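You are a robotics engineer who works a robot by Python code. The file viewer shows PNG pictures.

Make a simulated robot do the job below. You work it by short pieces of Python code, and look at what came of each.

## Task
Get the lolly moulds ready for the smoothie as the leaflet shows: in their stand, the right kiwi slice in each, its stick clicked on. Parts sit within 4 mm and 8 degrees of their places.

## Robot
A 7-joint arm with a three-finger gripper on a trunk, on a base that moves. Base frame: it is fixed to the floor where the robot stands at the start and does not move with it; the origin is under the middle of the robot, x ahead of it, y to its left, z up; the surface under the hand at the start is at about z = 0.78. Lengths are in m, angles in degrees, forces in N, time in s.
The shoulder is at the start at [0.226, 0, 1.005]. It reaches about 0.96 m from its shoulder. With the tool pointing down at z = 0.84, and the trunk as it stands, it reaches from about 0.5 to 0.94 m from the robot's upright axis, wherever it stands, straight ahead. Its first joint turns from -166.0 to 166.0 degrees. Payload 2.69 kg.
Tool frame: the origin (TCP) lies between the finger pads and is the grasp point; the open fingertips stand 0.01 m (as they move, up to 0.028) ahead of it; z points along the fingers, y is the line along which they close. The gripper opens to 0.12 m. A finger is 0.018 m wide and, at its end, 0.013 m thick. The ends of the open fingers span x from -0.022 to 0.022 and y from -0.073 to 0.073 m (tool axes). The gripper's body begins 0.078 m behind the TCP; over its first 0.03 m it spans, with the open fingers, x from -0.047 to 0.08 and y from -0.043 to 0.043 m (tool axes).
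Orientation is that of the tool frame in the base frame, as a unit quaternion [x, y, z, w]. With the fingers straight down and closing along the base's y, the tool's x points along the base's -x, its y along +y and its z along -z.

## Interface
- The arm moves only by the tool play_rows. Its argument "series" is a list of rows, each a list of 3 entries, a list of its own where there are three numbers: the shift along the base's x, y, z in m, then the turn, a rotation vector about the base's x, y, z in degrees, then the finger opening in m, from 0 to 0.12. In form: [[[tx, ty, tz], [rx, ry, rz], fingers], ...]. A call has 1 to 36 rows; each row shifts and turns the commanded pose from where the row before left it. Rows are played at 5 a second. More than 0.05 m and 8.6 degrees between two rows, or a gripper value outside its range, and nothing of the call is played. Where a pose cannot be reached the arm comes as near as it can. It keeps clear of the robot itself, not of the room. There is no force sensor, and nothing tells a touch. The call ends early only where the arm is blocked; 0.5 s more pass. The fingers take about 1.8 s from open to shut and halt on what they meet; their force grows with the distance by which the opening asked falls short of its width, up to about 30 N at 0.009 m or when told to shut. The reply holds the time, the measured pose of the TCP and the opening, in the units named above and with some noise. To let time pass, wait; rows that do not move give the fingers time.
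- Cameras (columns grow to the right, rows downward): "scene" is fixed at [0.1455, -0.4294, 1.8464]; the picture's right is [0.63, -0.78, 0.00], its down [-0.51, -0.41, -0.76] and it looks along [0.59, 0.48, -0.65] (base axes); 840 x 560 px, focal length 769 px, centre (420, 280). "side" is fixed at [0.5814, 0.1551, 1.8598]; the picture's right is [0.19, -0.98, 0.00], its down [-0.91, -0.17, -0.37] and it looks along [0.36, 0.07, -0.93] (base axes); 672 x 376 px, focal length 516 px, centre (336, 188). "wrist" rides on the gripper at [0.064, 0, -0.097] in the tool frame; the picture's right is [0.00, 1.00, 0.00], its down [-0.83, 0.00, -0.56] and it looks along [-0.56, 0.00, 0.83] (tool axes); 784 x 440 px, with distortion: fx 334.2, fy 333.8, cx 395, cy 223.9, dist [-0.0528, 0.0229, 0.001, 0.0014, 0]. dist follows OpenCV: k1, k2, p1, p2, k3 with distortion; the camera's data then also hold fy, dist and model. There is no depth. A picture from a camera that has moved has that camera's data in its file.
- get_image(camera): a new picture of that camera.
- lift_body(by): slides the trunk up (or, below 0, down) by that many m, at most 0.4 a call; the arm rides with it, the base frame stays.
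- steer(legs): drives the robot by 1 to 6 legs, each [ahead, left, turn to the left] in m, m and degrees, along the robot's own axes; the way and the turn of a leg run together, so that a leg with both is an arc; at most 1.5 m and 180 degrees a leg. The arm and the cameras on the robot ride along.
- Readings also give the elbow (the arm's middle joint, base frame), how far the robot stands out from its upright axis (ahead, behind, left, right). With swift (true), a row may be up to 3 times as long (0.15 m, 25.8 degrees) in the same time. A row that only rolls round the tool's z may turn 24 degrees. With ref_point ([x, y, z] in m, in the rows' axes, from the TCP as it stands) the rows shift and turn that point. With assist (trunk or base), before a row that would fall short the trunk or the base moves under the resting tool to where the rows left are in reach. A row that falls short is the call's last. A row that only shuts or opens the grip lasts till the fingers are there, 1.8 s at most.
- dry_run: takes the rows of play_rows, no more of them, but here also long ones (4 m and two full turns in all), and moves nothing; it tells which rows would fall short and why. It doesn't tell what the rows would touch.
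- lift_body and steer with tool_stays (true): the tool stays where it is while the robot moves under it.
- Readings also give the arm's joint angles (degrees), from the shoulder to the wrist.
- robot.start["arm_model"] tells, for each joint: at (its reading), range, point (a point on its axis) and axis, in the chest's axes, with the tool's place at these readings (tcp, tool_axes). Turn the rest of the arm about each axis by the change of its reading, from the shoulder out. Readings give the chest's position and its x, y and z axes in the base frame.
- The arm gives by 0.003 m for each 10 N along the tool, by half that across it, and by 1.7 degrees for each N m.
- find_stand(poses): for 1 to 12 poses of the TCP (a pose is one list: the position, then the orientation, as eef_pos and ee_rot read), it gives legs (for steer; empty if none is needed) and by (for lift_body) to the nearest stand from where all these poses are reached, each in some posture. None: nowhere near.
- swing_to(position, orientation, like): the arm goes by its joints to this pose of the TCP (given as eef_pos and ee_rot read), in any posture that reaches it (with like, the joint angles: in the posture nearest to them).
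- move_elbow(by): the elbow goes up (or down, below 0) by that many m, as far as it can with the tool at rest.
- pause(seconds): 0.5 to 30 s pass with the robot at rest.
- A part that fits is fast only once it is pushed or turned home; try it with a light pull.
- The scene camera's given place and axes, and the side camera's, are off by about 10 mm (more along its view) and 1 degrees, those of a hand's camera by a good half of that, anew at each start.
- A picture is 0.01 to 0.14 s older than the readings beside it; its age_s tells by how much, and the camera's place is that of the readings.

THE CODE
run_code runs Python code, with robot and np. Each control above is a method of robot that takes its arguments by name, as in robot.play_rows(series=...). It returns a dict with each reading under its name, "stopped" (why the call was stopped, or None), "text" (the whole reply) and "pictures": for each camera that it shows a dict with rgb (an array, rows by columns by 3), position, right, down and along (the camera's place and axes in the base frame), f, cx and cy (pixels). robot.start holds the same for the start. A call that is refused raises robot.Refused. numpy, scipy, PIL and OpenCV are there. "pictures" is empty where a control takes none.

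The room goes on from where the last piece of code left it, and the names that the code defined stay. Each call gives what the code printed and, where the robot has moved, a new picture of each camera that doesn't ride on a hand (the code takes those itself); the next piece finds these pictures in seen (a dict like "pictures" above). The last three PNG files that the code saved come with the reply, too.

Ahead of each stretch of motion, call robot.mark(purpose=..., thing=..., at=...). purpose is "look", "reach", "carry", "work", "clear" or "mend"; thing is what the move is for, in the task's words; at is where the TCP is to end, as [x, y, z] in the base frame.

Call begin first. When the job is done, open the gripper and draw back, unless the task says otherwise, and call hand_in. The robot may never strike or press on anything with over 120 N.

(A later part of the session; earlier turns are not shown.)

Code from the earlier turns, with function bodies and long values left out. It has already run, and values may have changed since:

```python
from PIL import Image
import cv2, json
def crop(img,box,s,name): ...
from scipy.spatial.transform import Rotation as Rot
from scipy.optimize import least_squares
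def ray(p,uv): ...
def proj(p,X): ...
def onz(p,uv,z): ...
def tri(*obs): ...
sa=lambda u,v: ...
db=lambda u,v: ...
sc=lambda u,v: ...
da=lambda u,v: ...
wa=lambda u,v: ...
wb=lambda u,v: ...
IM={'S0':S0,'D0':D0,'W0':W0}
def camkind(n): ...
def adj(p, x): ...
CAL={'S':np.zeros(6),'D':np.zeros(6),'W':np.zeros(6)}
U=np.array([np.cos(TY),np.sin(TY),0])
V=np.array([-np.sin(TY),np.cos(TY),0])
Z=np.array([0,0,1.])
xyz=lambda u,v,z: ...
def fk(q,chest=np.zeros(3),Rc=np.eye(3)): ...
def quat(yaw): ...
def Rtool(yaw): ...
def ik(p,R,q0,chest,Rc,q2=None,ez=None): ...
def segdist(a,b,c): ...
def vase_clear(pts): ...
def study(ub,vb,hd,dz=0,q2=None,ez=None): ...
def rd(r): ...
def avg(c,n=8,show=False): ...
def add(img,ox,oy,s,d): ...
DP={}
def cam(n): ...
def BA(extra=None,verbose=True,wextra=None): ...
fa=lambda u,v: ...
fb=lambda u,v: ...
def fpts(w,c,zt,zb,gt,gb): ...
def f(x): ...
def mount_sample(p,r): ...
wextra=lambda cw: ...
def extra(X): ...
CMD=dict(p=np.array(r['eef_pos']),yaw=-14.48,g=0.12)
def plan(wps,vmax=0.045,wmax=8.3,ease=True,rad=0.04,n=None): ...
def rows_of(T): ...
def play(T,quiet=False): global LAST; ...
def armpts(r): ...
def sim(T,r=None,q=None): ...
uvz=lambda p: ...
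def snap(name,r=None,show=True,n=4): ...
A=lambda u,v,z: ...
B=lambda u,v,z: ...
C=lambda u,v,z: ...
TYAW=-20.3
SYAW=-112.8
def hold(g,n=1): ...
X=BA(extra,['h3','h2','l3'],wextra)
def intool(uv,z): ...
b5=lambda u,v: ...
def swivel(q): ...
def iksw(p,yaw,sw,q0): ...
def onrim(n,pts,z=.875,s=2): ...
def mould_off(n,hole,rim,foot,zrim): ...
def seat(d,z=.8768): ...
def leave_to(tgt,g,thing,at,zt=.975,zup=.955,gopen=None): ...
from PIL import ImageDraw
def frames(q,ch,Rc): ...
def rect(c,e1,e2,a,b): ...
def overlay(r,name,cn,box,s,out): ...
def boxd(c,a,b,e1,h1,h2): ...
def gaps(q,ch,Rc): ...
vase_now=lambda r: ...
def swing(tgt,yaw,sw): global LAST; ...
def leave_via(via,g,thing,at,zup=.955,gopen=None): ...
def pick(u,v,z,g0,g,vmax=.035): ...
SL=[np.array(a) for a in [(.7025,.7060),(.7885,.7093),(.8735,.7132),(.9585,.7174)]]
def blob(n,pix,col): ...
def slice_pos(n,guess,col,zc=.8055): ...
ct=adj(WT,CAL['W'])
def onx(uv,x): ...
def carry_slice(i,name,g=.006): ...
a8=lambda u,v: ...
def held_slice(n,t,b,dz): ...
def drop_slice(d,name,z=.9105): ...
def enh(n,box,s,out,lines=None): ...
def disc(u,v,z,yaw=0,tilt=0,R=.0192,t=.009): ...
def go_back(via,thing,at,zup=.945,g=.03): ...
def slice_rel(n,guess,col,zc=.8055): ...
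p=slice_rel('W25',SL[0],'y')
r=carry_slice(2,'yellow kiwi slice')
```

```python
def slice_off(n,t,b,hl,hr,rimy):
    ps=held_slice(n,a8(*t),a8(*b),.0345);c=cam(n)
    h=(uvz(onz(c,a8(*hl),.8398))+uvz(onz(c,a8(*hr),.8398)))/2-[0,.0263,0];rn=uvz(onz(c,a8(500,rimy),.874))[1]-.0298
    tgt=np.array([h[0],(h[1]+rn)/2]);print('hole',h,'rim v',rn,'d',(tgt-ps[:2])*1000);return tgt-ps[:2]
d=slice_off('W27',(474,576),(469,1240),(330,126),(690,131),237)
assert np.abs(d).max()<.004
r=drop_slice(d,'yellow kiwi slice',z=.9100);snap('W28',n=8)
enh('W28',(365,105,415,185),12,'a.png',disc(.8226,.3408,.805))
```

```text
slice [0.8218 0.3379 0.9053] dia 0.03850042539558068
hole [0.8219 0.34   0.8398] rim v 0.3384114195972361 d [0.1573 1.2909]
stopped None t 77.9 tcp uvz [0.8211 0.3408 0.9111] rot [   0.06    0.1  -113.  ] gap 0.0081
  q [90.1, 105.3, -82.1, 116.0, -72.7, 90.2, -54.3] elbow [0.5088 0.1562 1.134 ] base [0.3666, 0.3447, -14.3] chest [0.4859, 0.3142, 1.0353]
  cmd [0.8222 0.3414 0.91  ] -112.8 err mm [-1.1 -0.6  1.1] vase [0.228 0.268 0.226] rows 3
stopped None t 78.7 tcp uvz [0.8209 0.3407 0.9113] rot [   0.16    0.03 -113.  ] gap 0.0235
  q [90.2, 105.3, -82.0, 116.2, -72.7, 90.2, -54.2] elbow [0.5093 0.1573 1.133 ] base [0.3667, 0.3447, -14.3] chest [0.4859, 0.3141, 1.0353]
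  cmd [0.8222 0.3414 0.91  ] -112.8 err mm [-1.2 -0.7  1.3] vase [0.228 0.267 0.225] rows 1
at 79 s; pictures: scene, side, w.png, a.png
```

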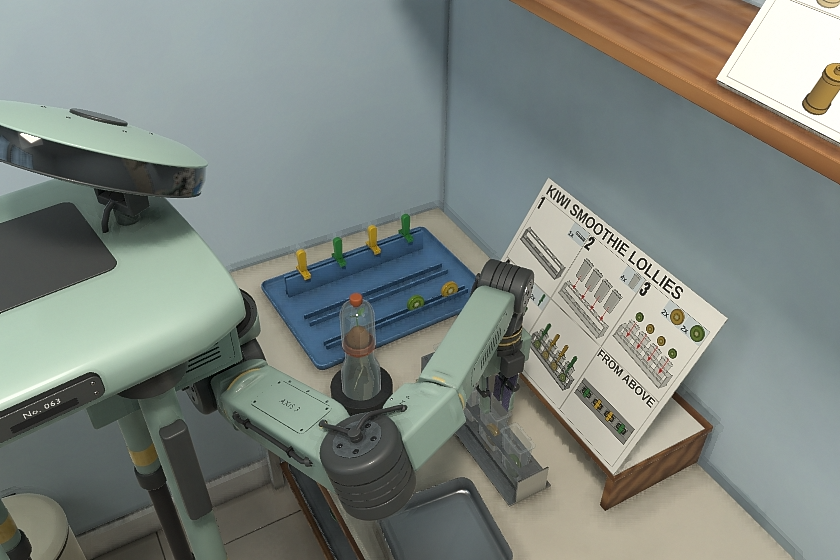

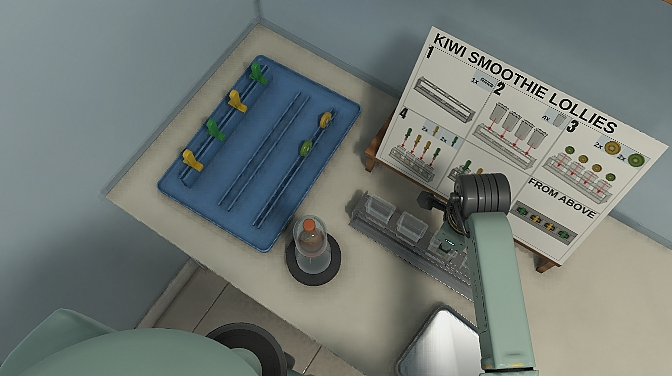

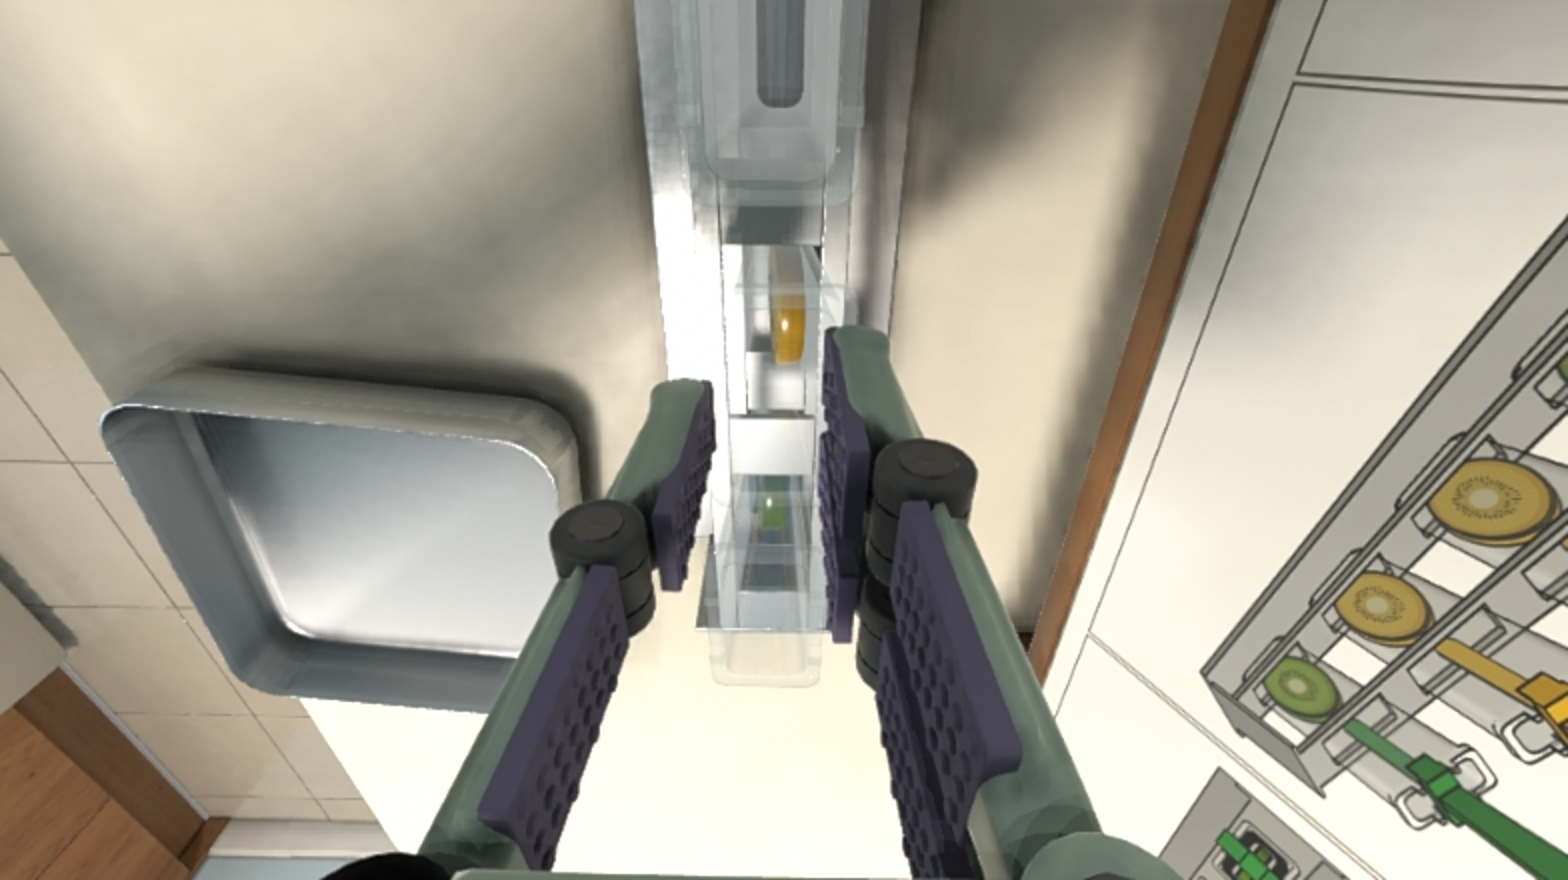

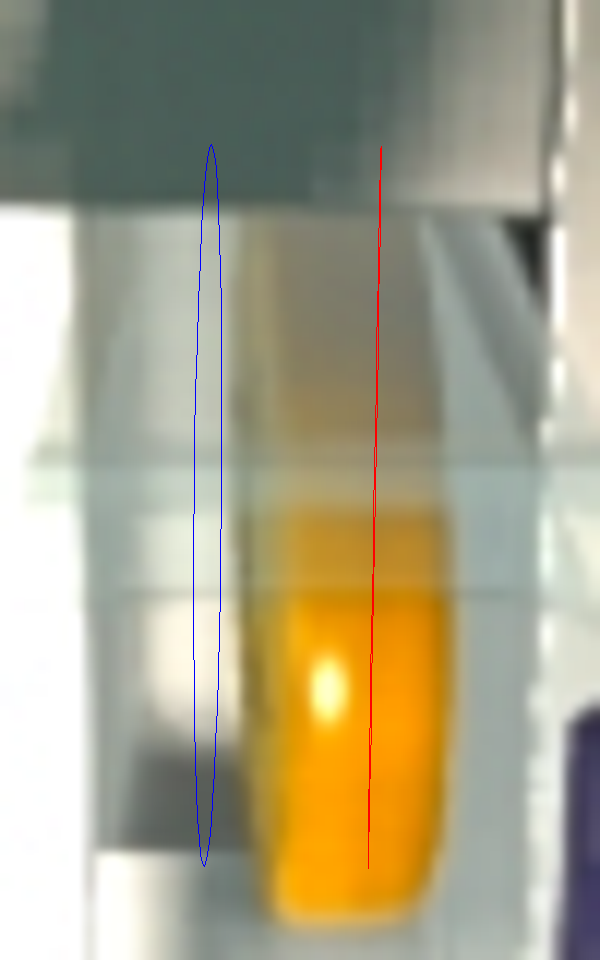

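```python
snap('W29',show=False,n=10)
print(IM['W29']['position'],IM['W28']['position'])
enh('W29',(345,95,435,225),11,'a.png')
enh('W29',(345,225,425,350),11,'b.png')
S1=avg('scene',10);crop(S1['rgb'],(455,385,555,505),10,'c.png')
```

```text
[0.9146 0.0515 1.0086] [0.9146 0.0515 1.0086]
at 79 s; pictures: a.png, b.png, c.png
```

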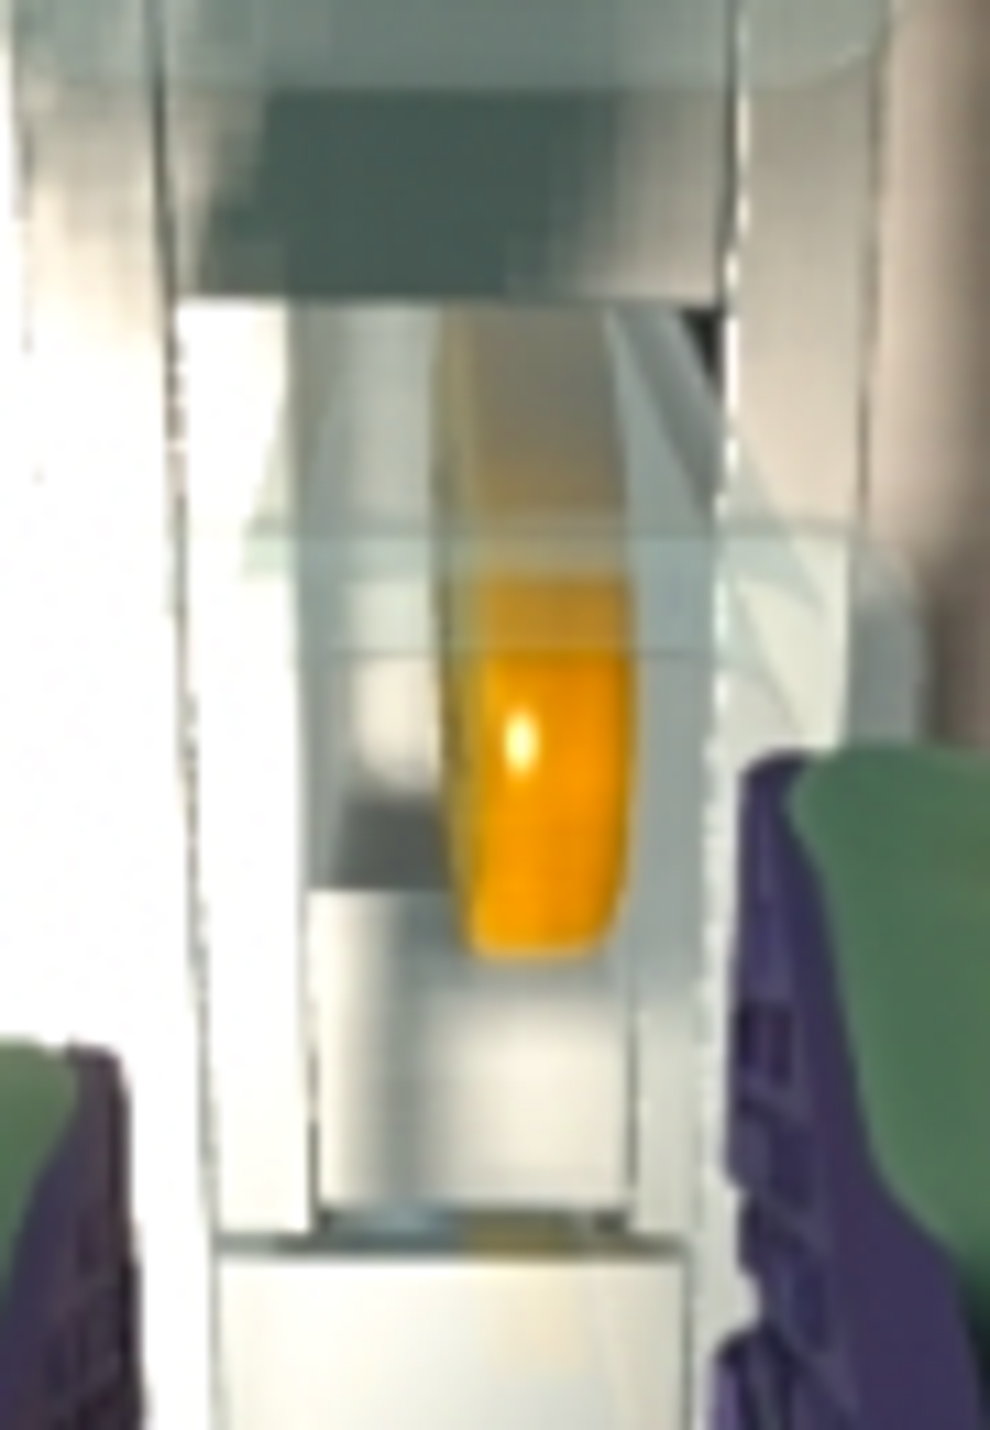

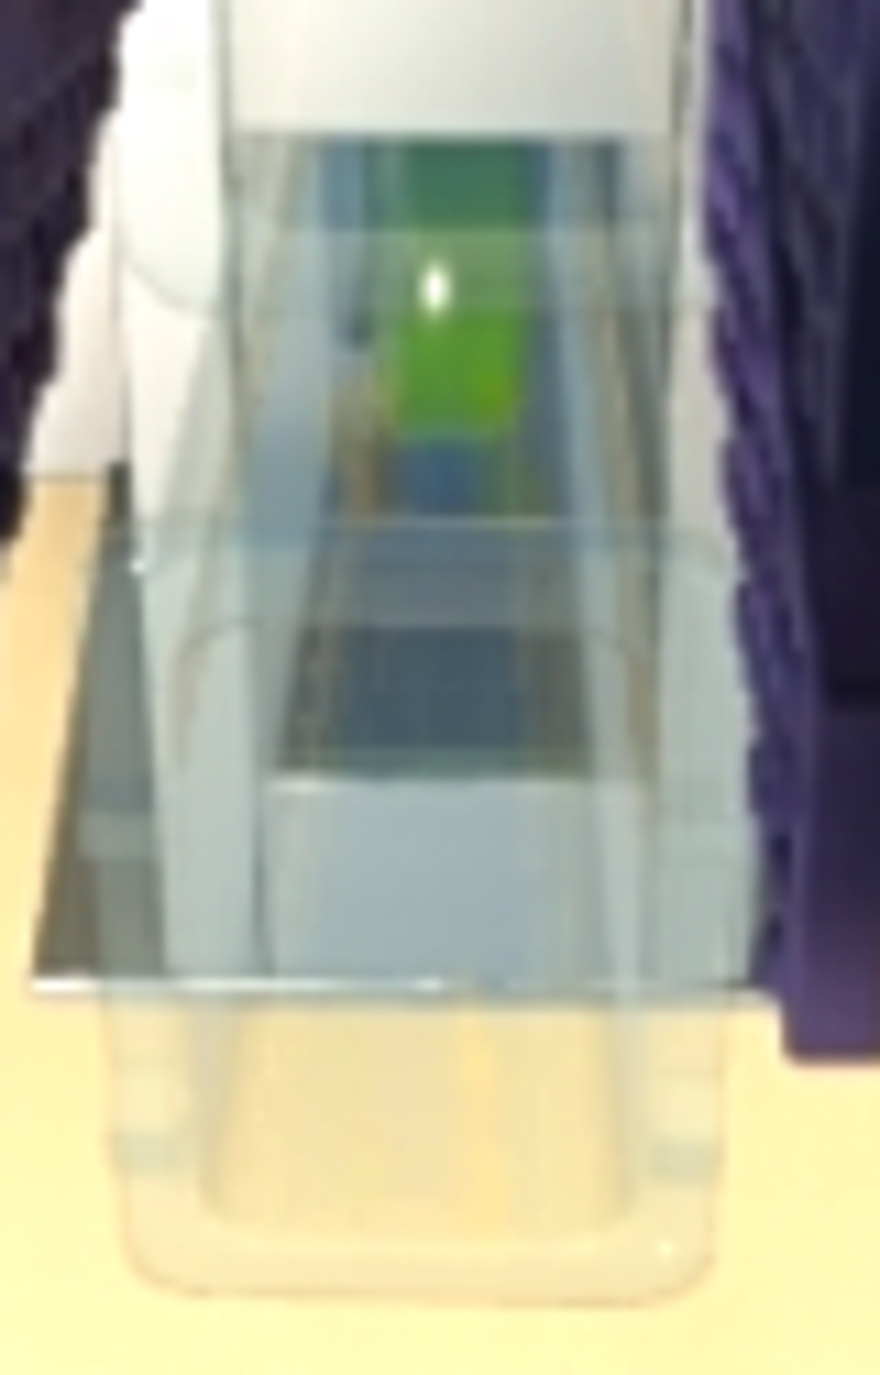

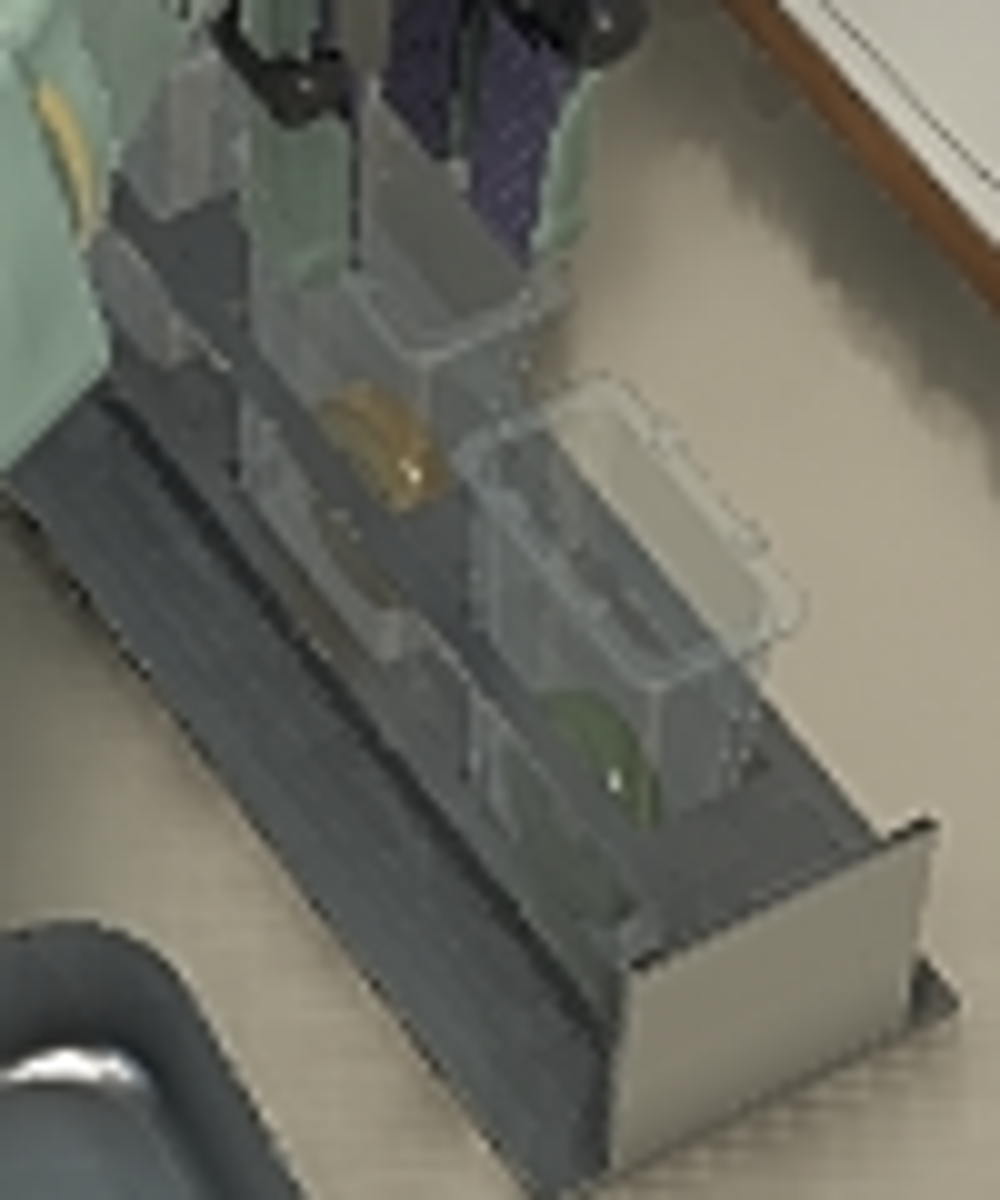

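```python
def register(n,obs):
    def f(x):
        p=adj(adj(IM[n],x),CAL['W'])
        return np.r_[((proj(p,np.array([X[k] for k in obs]))-np.array(list(obs.values())))/.3).ravel(),x/np.array([.001]*3+[.003]*3)]
    s=least_squares(f,np.zeros(6),x_scale=.001);DP[n]=s.x;print('reg',(s.x[:3]*1000).round(2),np.degrees(s.x[3:]).round(2),'res',np.abs(s.fun[:-6]*.3).max().round(2))
e11=lambda u,v:(345+u/11,95+v/11);f11=lambda u,v:(345+u/11,225+v/11)
register('W29',dict(h2NL=e11(172,296),h2FL=e11(724,305),h2NR=e11(213,1255),h2FR=e11(690,1258),l2NR=e11(305,888),h3NL=f11(228,130),h3FL=f11(675,137),h3NR=f11(262,780)))
c=cam('W29')
print('m2 rim near',uvz(onz(c,e11(500,525),.874)),'far',uvz(onz(c,f11(430,522),.875)),'side',uvz(onz(c,e11(922,680),.875)))
print('m3 rim far',uvz(onz(c,f11(420,1298),.875)),'sides',uvz(onz(c,f11(108,1100),.875)),uvz(onz(c,f11(722,1100),.875)))
print('m1 rim far',uvz(onz(c,e11(480,90),.875)))
def fit_disc(n,pts,u0,v0,R=.0192,t=.009,z=.805):
    c=cam(n);th=np.linspace(0,2*np.pi,120);pts=np.array(pts)
    def hull(x):
        Rm=(Rot.from_euler('z',x[2],degrees=True)*Rot.from_euler('y',x[3],degrees=True)).as_matrix()
        P_=[np.c_[np.full(120,s_*tt/2),rr*np.cos(th),rr*np.sin(th)]@Rm.T+[x[0],x[1],z] for s_ in (-1,1) for tt,rr in ((t,R-.001),(t-.002,R))]
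        P_=np.vstack(P_);P_=P_[:,:1]*U+P_[:,1:2]*V+P_[:,2:]*Z
        return cv2.convexHull(proj(c,P_).astype(np.float32))
    f=lambda x:[cv2.pointPolygonTest(hull(x),(float(a),float(b)),True) for a,b in pts]
    s=least_squares(f,[u0,v0,.1,.1],x_scale=[.001,.001,1,1],diff_step=None,jac=lambda x:np.array([(np.array(f(x+d))-np.array(f(x-d)))/(2*d.sum()) for d in np.diag([1e-4,1e-4,.2,.2])]).T)
    print('disc',s.x,'res',np.round(s.fun,2));return s.x
x=fit_disc('W29',[e11(*a) for a in [(433,340),(432,480),(438,620),(440,750),(452,860),(540,958),(500,957),(625,860),(636,740),(637,600),(625,450),(605,330)]],.825,.338)
enh('W29',(365,105,415,190),12,'a.png',disc(x[0],x[1],.805,x[2],x[3]))
```

```text
reg [1.26 0.3  1.38] [-0.01 -0.06  0.13] res 1.12
m2 rim near [0.8257 0.3685 0.874 ] far [0.8226 0.2952 0.875 ] side [0.8425 0.3628 0.875 ]
m3 rim far [0.8216 0.2336 0.875 ] sides [0.8041 0.251  0.875 ] [0.8388 0.2519 0.875 ]
m1 rim far [0.8248 0.3854 0.875 ]
disc [0.8262 0.3369 0.7384 5.4453] res [-0.28 -0.04  0.24 -0.12  0.22 -0.17  0.07  0.5  -0.07 -0.34 -0.09  0.05]
at 79 s; pictures: a.png
```

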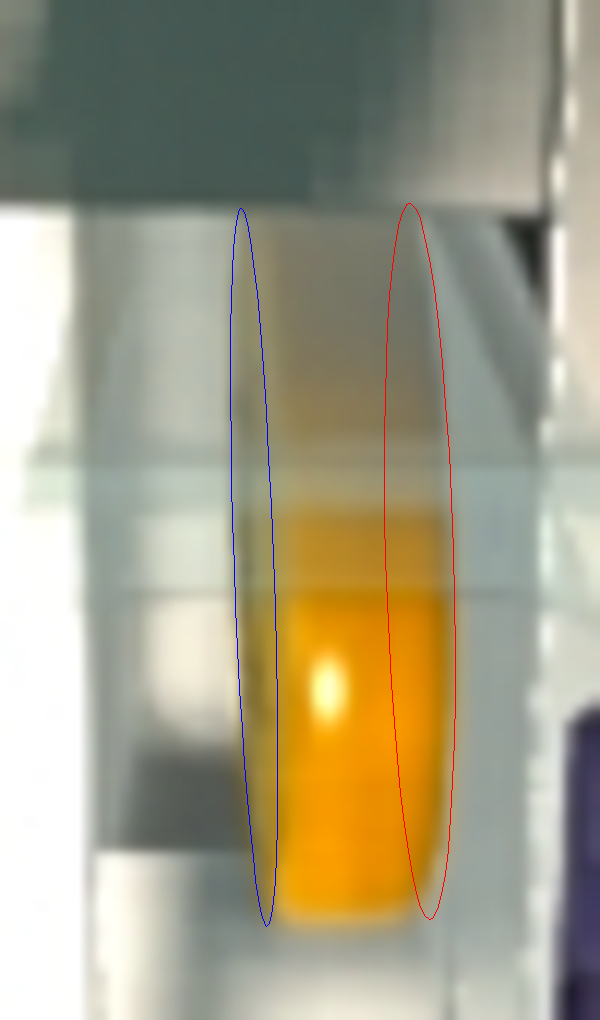

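```python
r=go_back([((.83,.635,.958),-45,.03),((SL[3][0],SL[3][1]-.002,.935),TYAW,.03),((SL[3][0],SL[3][1]-.002,.885),TYAW,.03)],'yellow kiwi slice',xyz(*SL[3],.839))
print(vase_now(r));snap('W30');p=slice_rel('W30',SL[3],'y')
S2=avg('scene',12);D2=avg('side',12);crop(S2['rgb'],(455,385,555,505),10,'a.png');crop(D2['rgb'],(410,220,510,310),12,'b.png')
```

```text
stopped None t 82.3 tcp uvz [0.96   0.7164 0.8853] rot [  0.25  -0.07 -20.28] gap 0.0295
  q [28.2, 99.4, -88.0, 82.8, -80.8, 93.0, -118.9] elbow [0.771  0.4089 1.0924] base [0.3666, 0.3447, -14.3] chest [0.486, 0.314, 1.0352]
  cmd [0.9585 0.7154 0.885 ] -20.3 err mm [1.5 1.  0.3] vase [0.11  0.156 0.291] rows 15
[0.064 0.12  0.1  ]
rel [-1.8741 -0.6614]
at 82 s; pictures: scene, side, w.png, a.png, b.png
```

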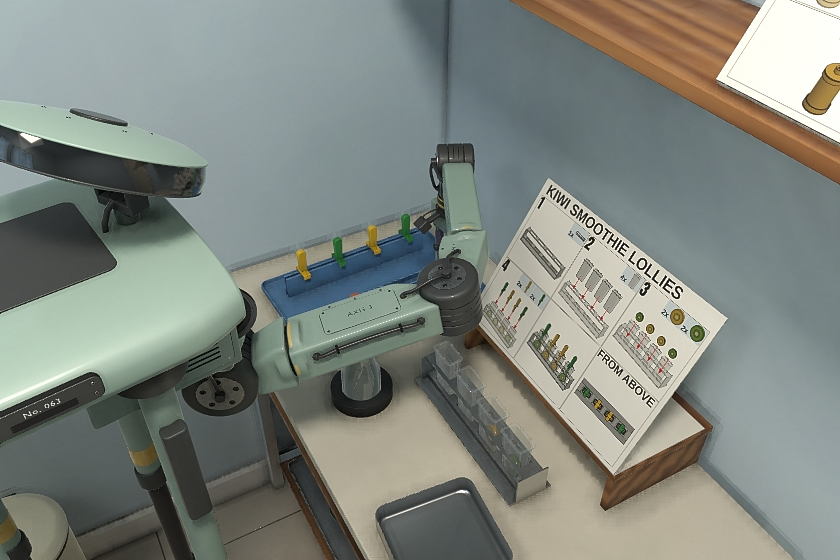

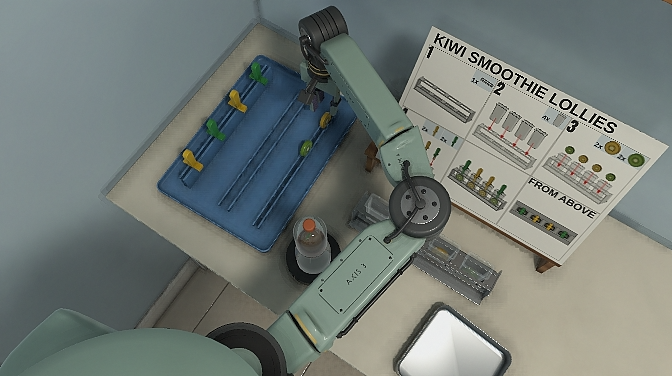

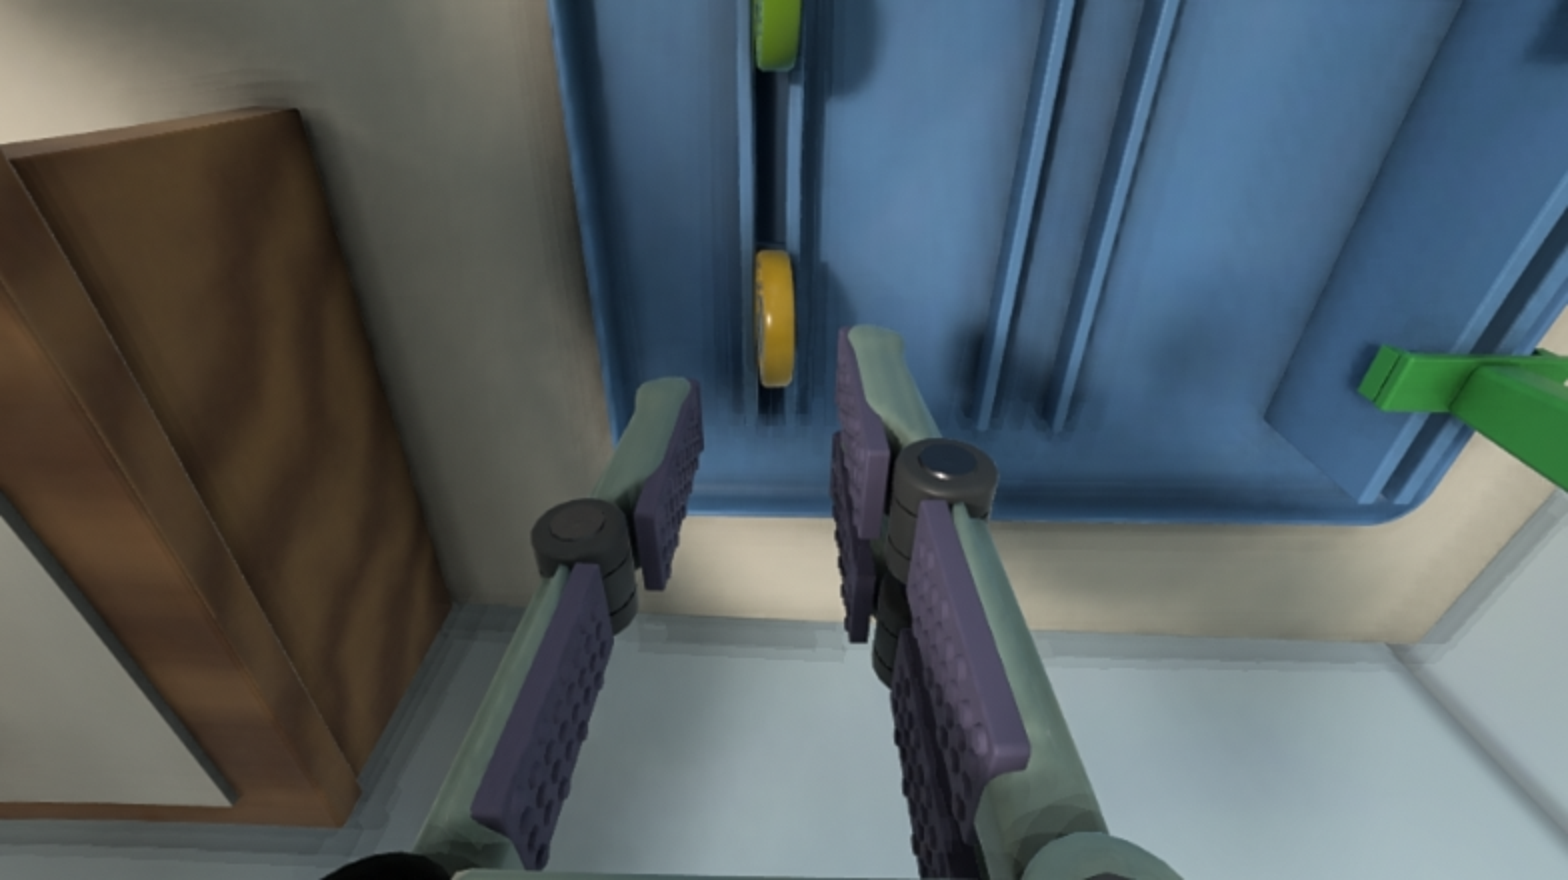

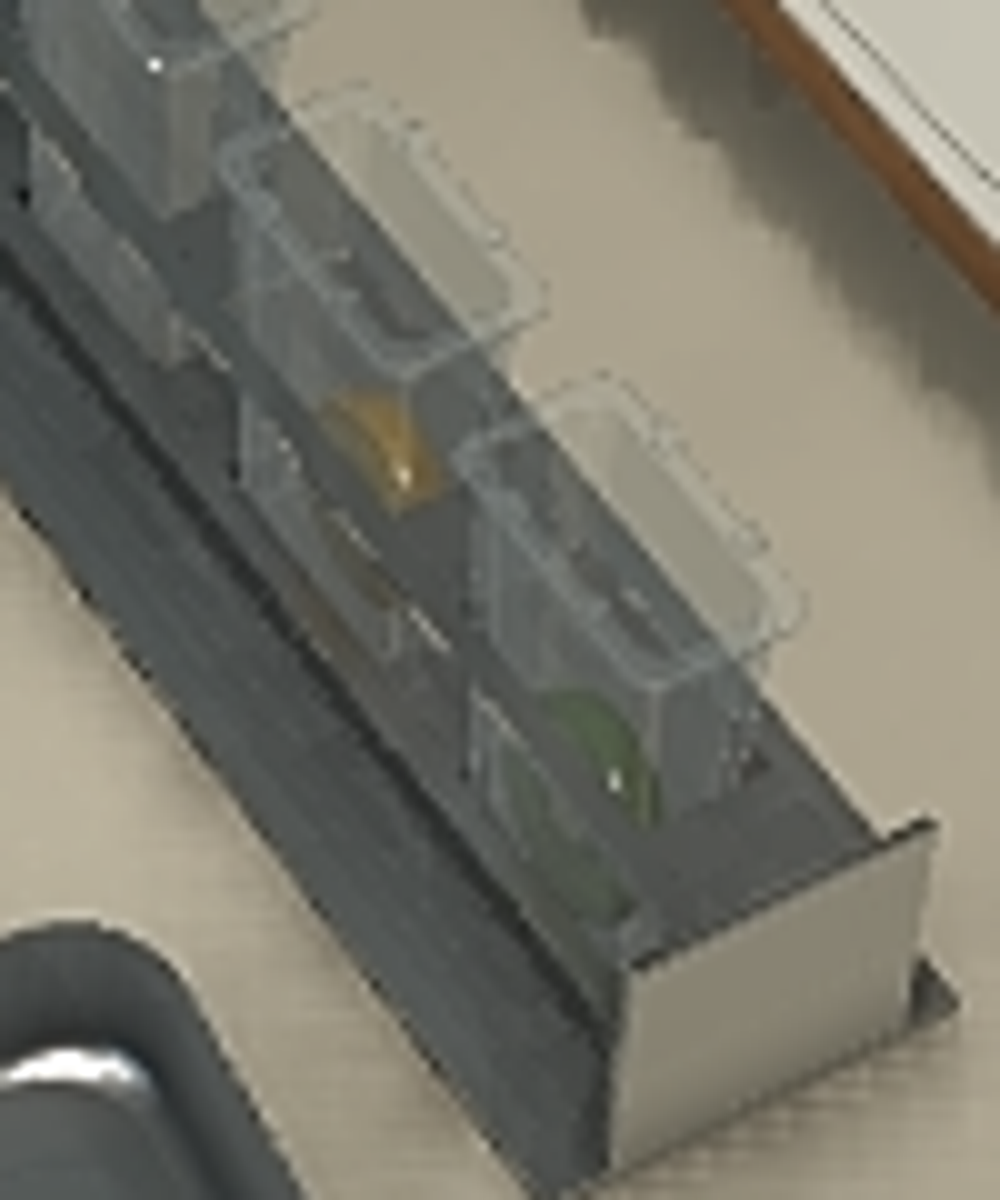

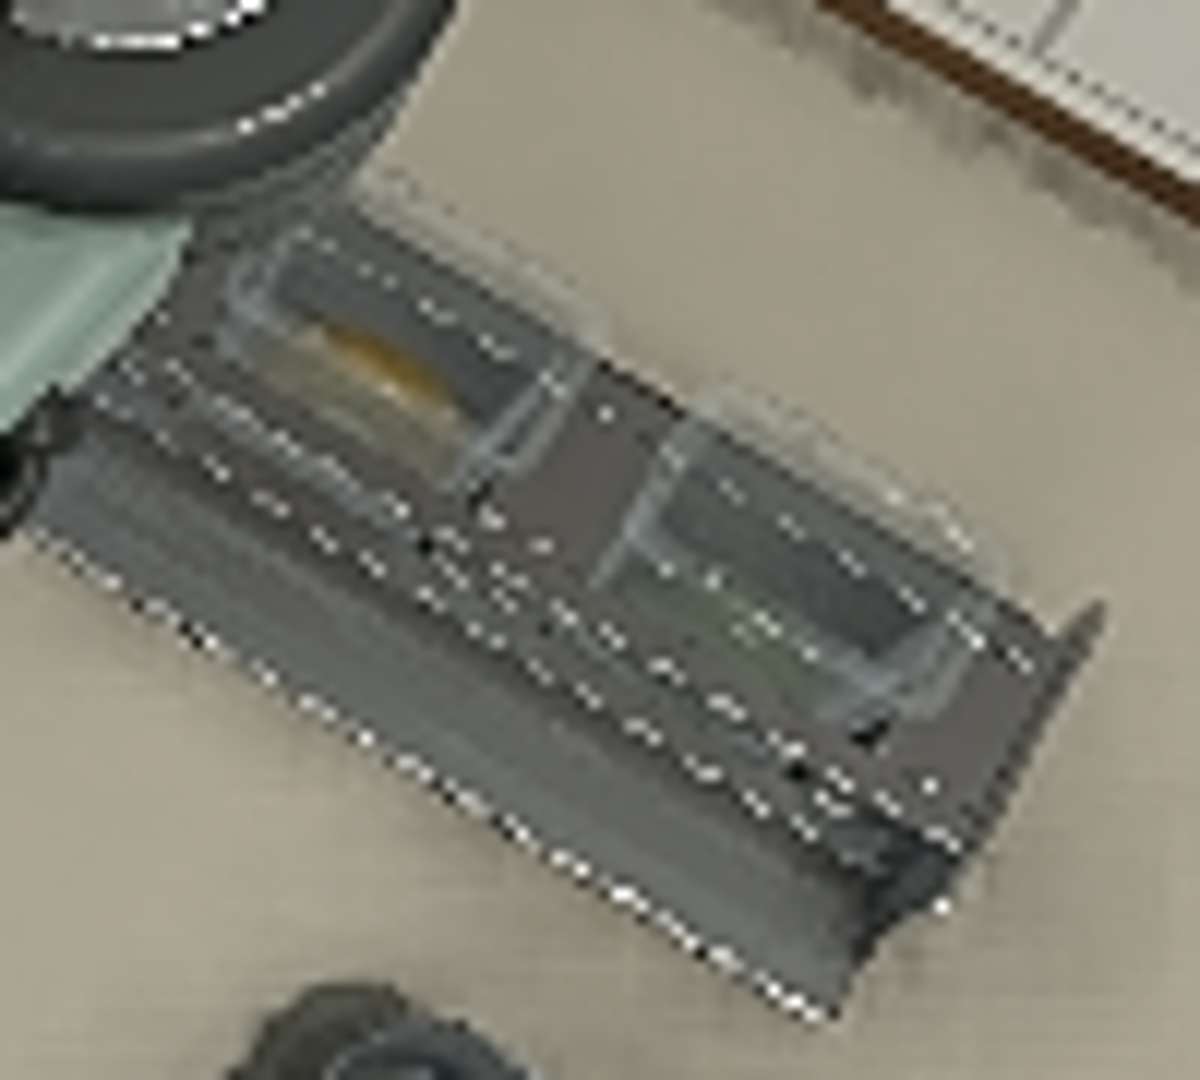

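```python
r=pick(*p,.8385,.026,.006,vmax=.03);snap('W31',show=False)
assert .0068<r['finger_gap']<.011
r=carry_slice(1,'yellow kiwi slice');snap('W32');crop(IM['W32']['rgb'],(325,90,445,260),8,'a.png')
```

```text
stopped None t 83.9 tcp uvz [0.9582 0.7149 0.8371] rot [  0.25  -0.07 -20.28] gap 0.0081
  q [28.9, 96.0, -91.1, 85.0, -83.8, 89.4, -117.9] elbow [0.7721 0.4037 1.0721] base [0.3667, 0.3447, -14.3] chest [0.4861, 0.314, 1.0352]
  cmd [0.9566 0.7147 0.8385] -20.3 err mm [ 1.6  0.2 -1.4] vase [0.105 0.145 0.288] rows 4
swivel 85.13742593527701 [0.059 0.11  0.093]
stopped None t 87.3 tcp uvz [0.8244 0.4157 0.9383] rot [   0.06    0.1  -112.59] gap 0.0081
  q [82.1, 106.0, -77.1, 117.8, -69.8, 93.5, -43.5] elbow [0.5576 0.1741 1.1385] base [0.3667, 0.3447, -14.3] chest [0.4861, 0.3139, 1.0333]
  cmd [0.822 0.414 0.94 ] -112.8 err mm [ 2.4  1.6 -1.7] vase [0.227 0.238 0.171] rows 15
at 87 s; pictures: scene, side, w.png, a.png
```

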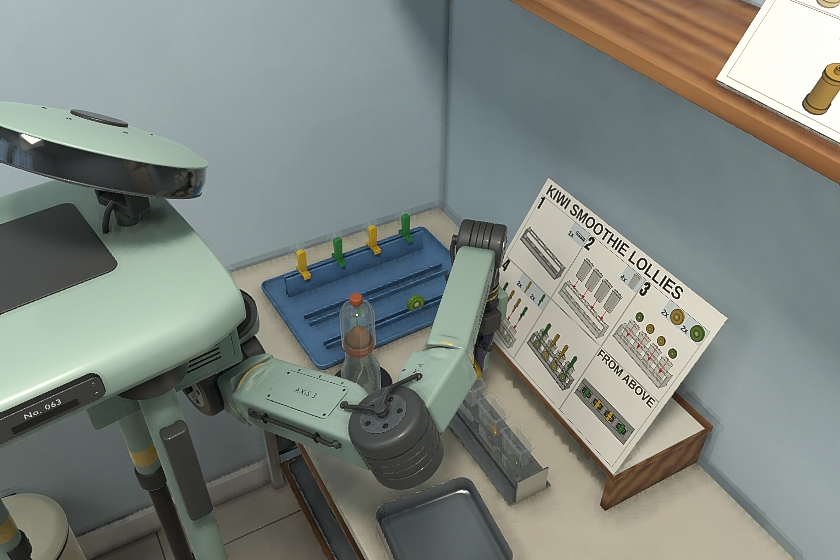

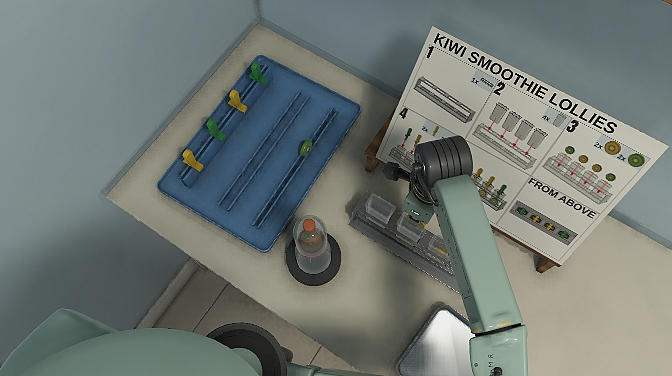

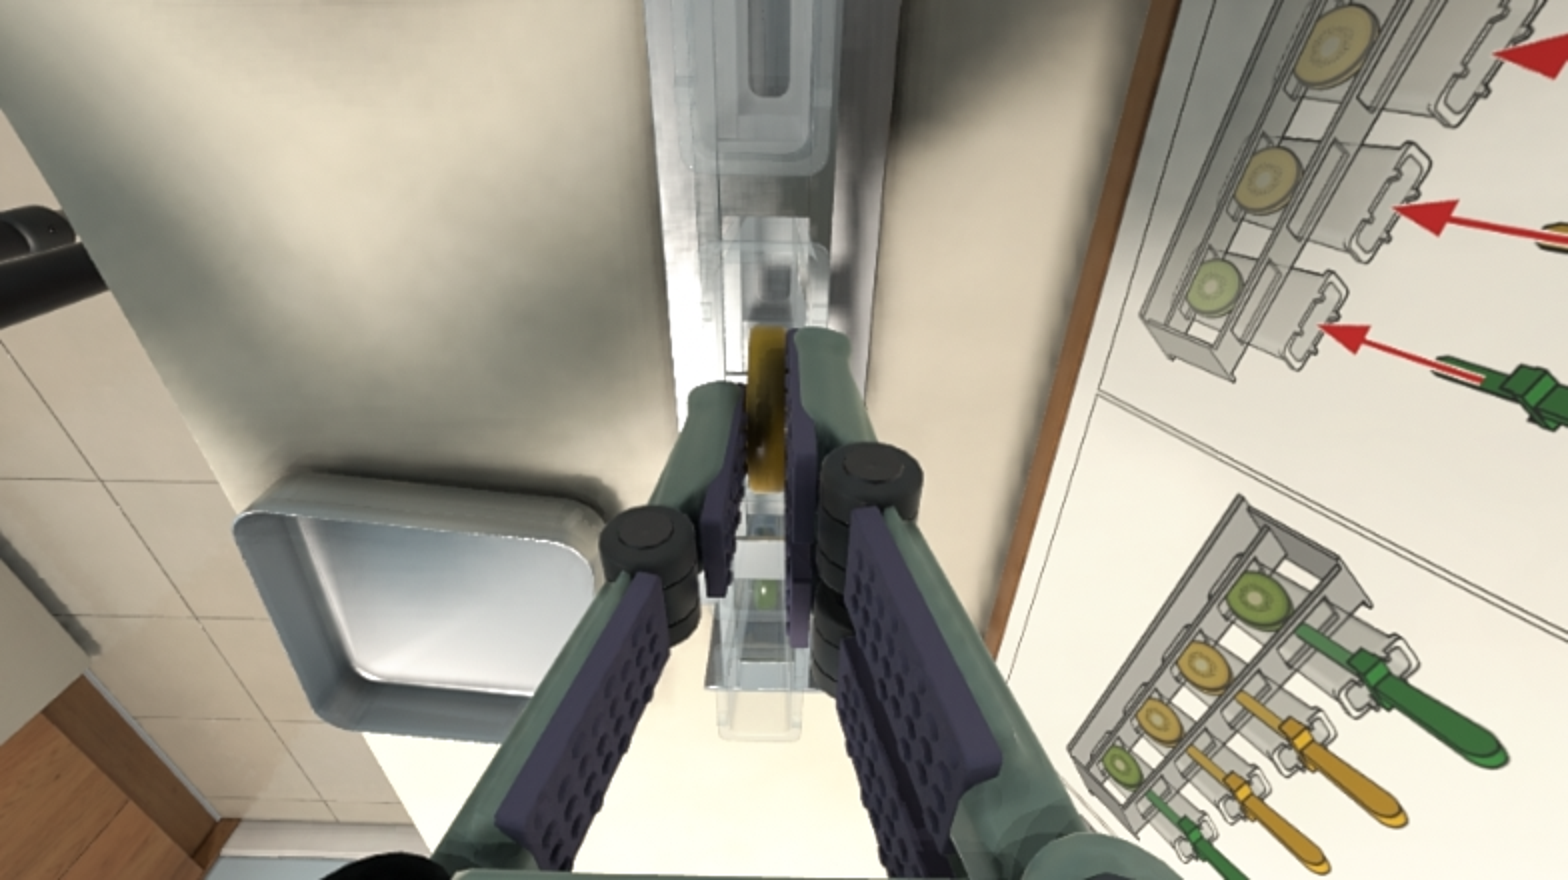

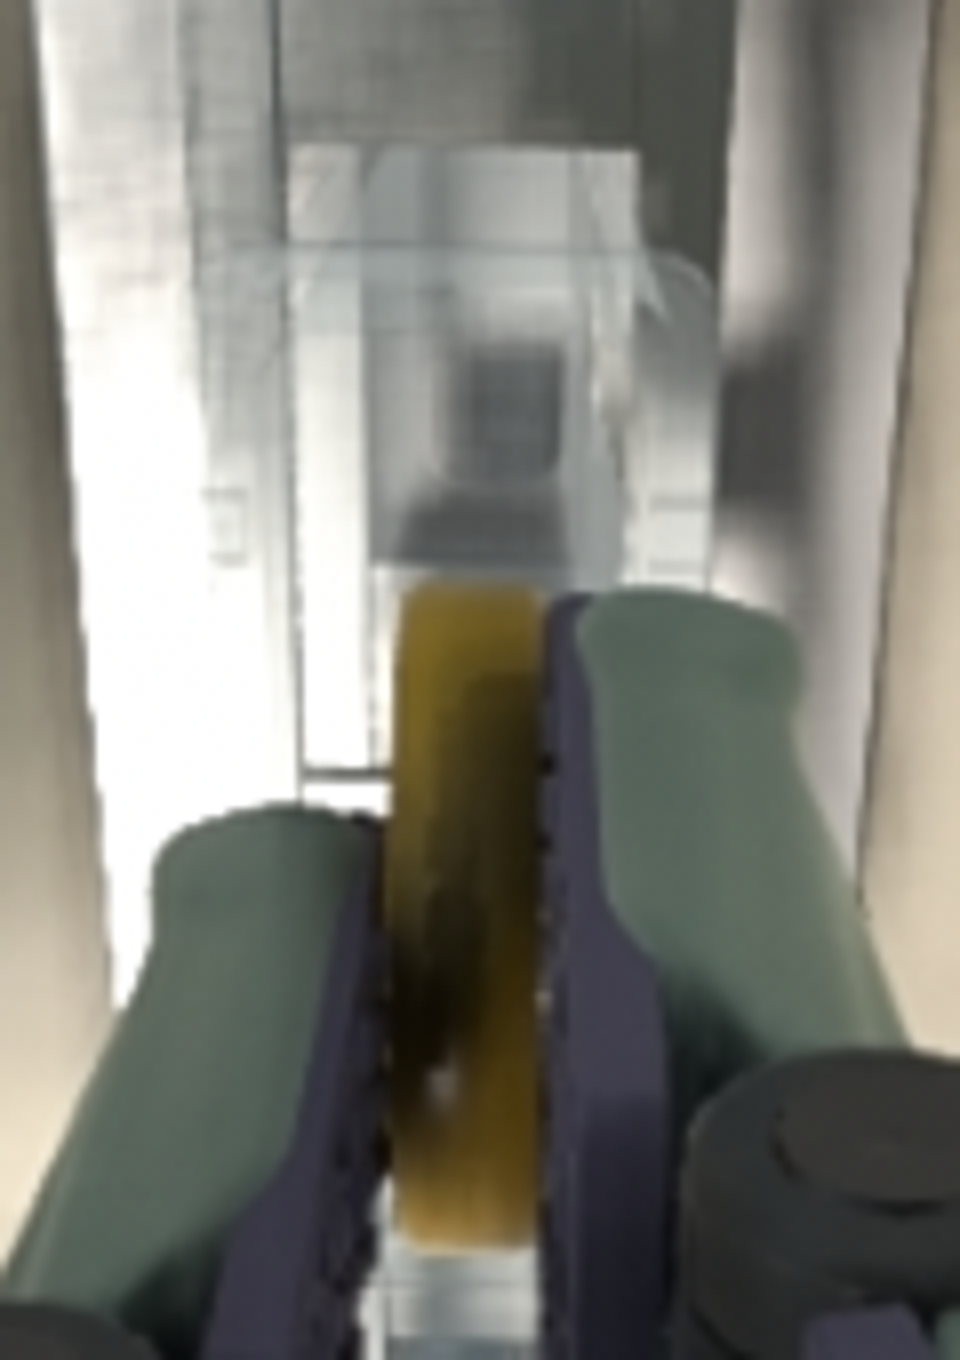

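```python
d=slice_off('W32',(472,585),(466,1252),(283,143),(641,150),247)
assert np.abs(d).max()<.004
r=drop_slice(d,'yellow kiwi slice',z=.9128);snap('W33',n=8)
enh('W33',(345,95,435,225),11,'a.png');enh('W33',(345,225,425,350),11,'b.png')
```

```text
slice [0.8256 0.4128 0.9038] dia 0.038897488965568626
hole [0.8223 0.4146 0.8398] rim v 0.4138682246223464 d [-3.2203  1.4574]
stopped None t 88.4 tcp uvz [0.8201 0.4157 0.913 ] rot [   0.      0.   -112.59] gap 0.0081
  q [82.4, 104.4, -79.7, 120.2, -72.4, 91.4, -42.4] elbow [0.5548 0.1712 1.1248] base [0.3666, 0.3447, -14.3] chest [0.4862, 0.3138, 1.0333]
  cmd [0.8188 0.4155 0.9128] -112.8 err mm [1.3 0.2 0.2] vase [0.227 0.22  0.167] rows 3
stopped None t 89.0 tcp uvz [0.8201 0.4157 0.913 ] rot [   0.      0.   -112.59] gap 0.0238
  q [82.4, 104.4, -79.7, 120.2, -72.4, 91.4, -42.4] elbow [0.5581 0.1714 1.1296] base [0.3667, 0.3447, -14.3] chest [0.4861, 0.3138, 1.0333]
  cmd [0.8188 0.4155 0.9128] -112.8 err mm [1.3 0.2 0.2] vase [0.227 0.22  0.167] rows 1
at 89 s; pictures: scene, side, w.png, a.png, b.png
```

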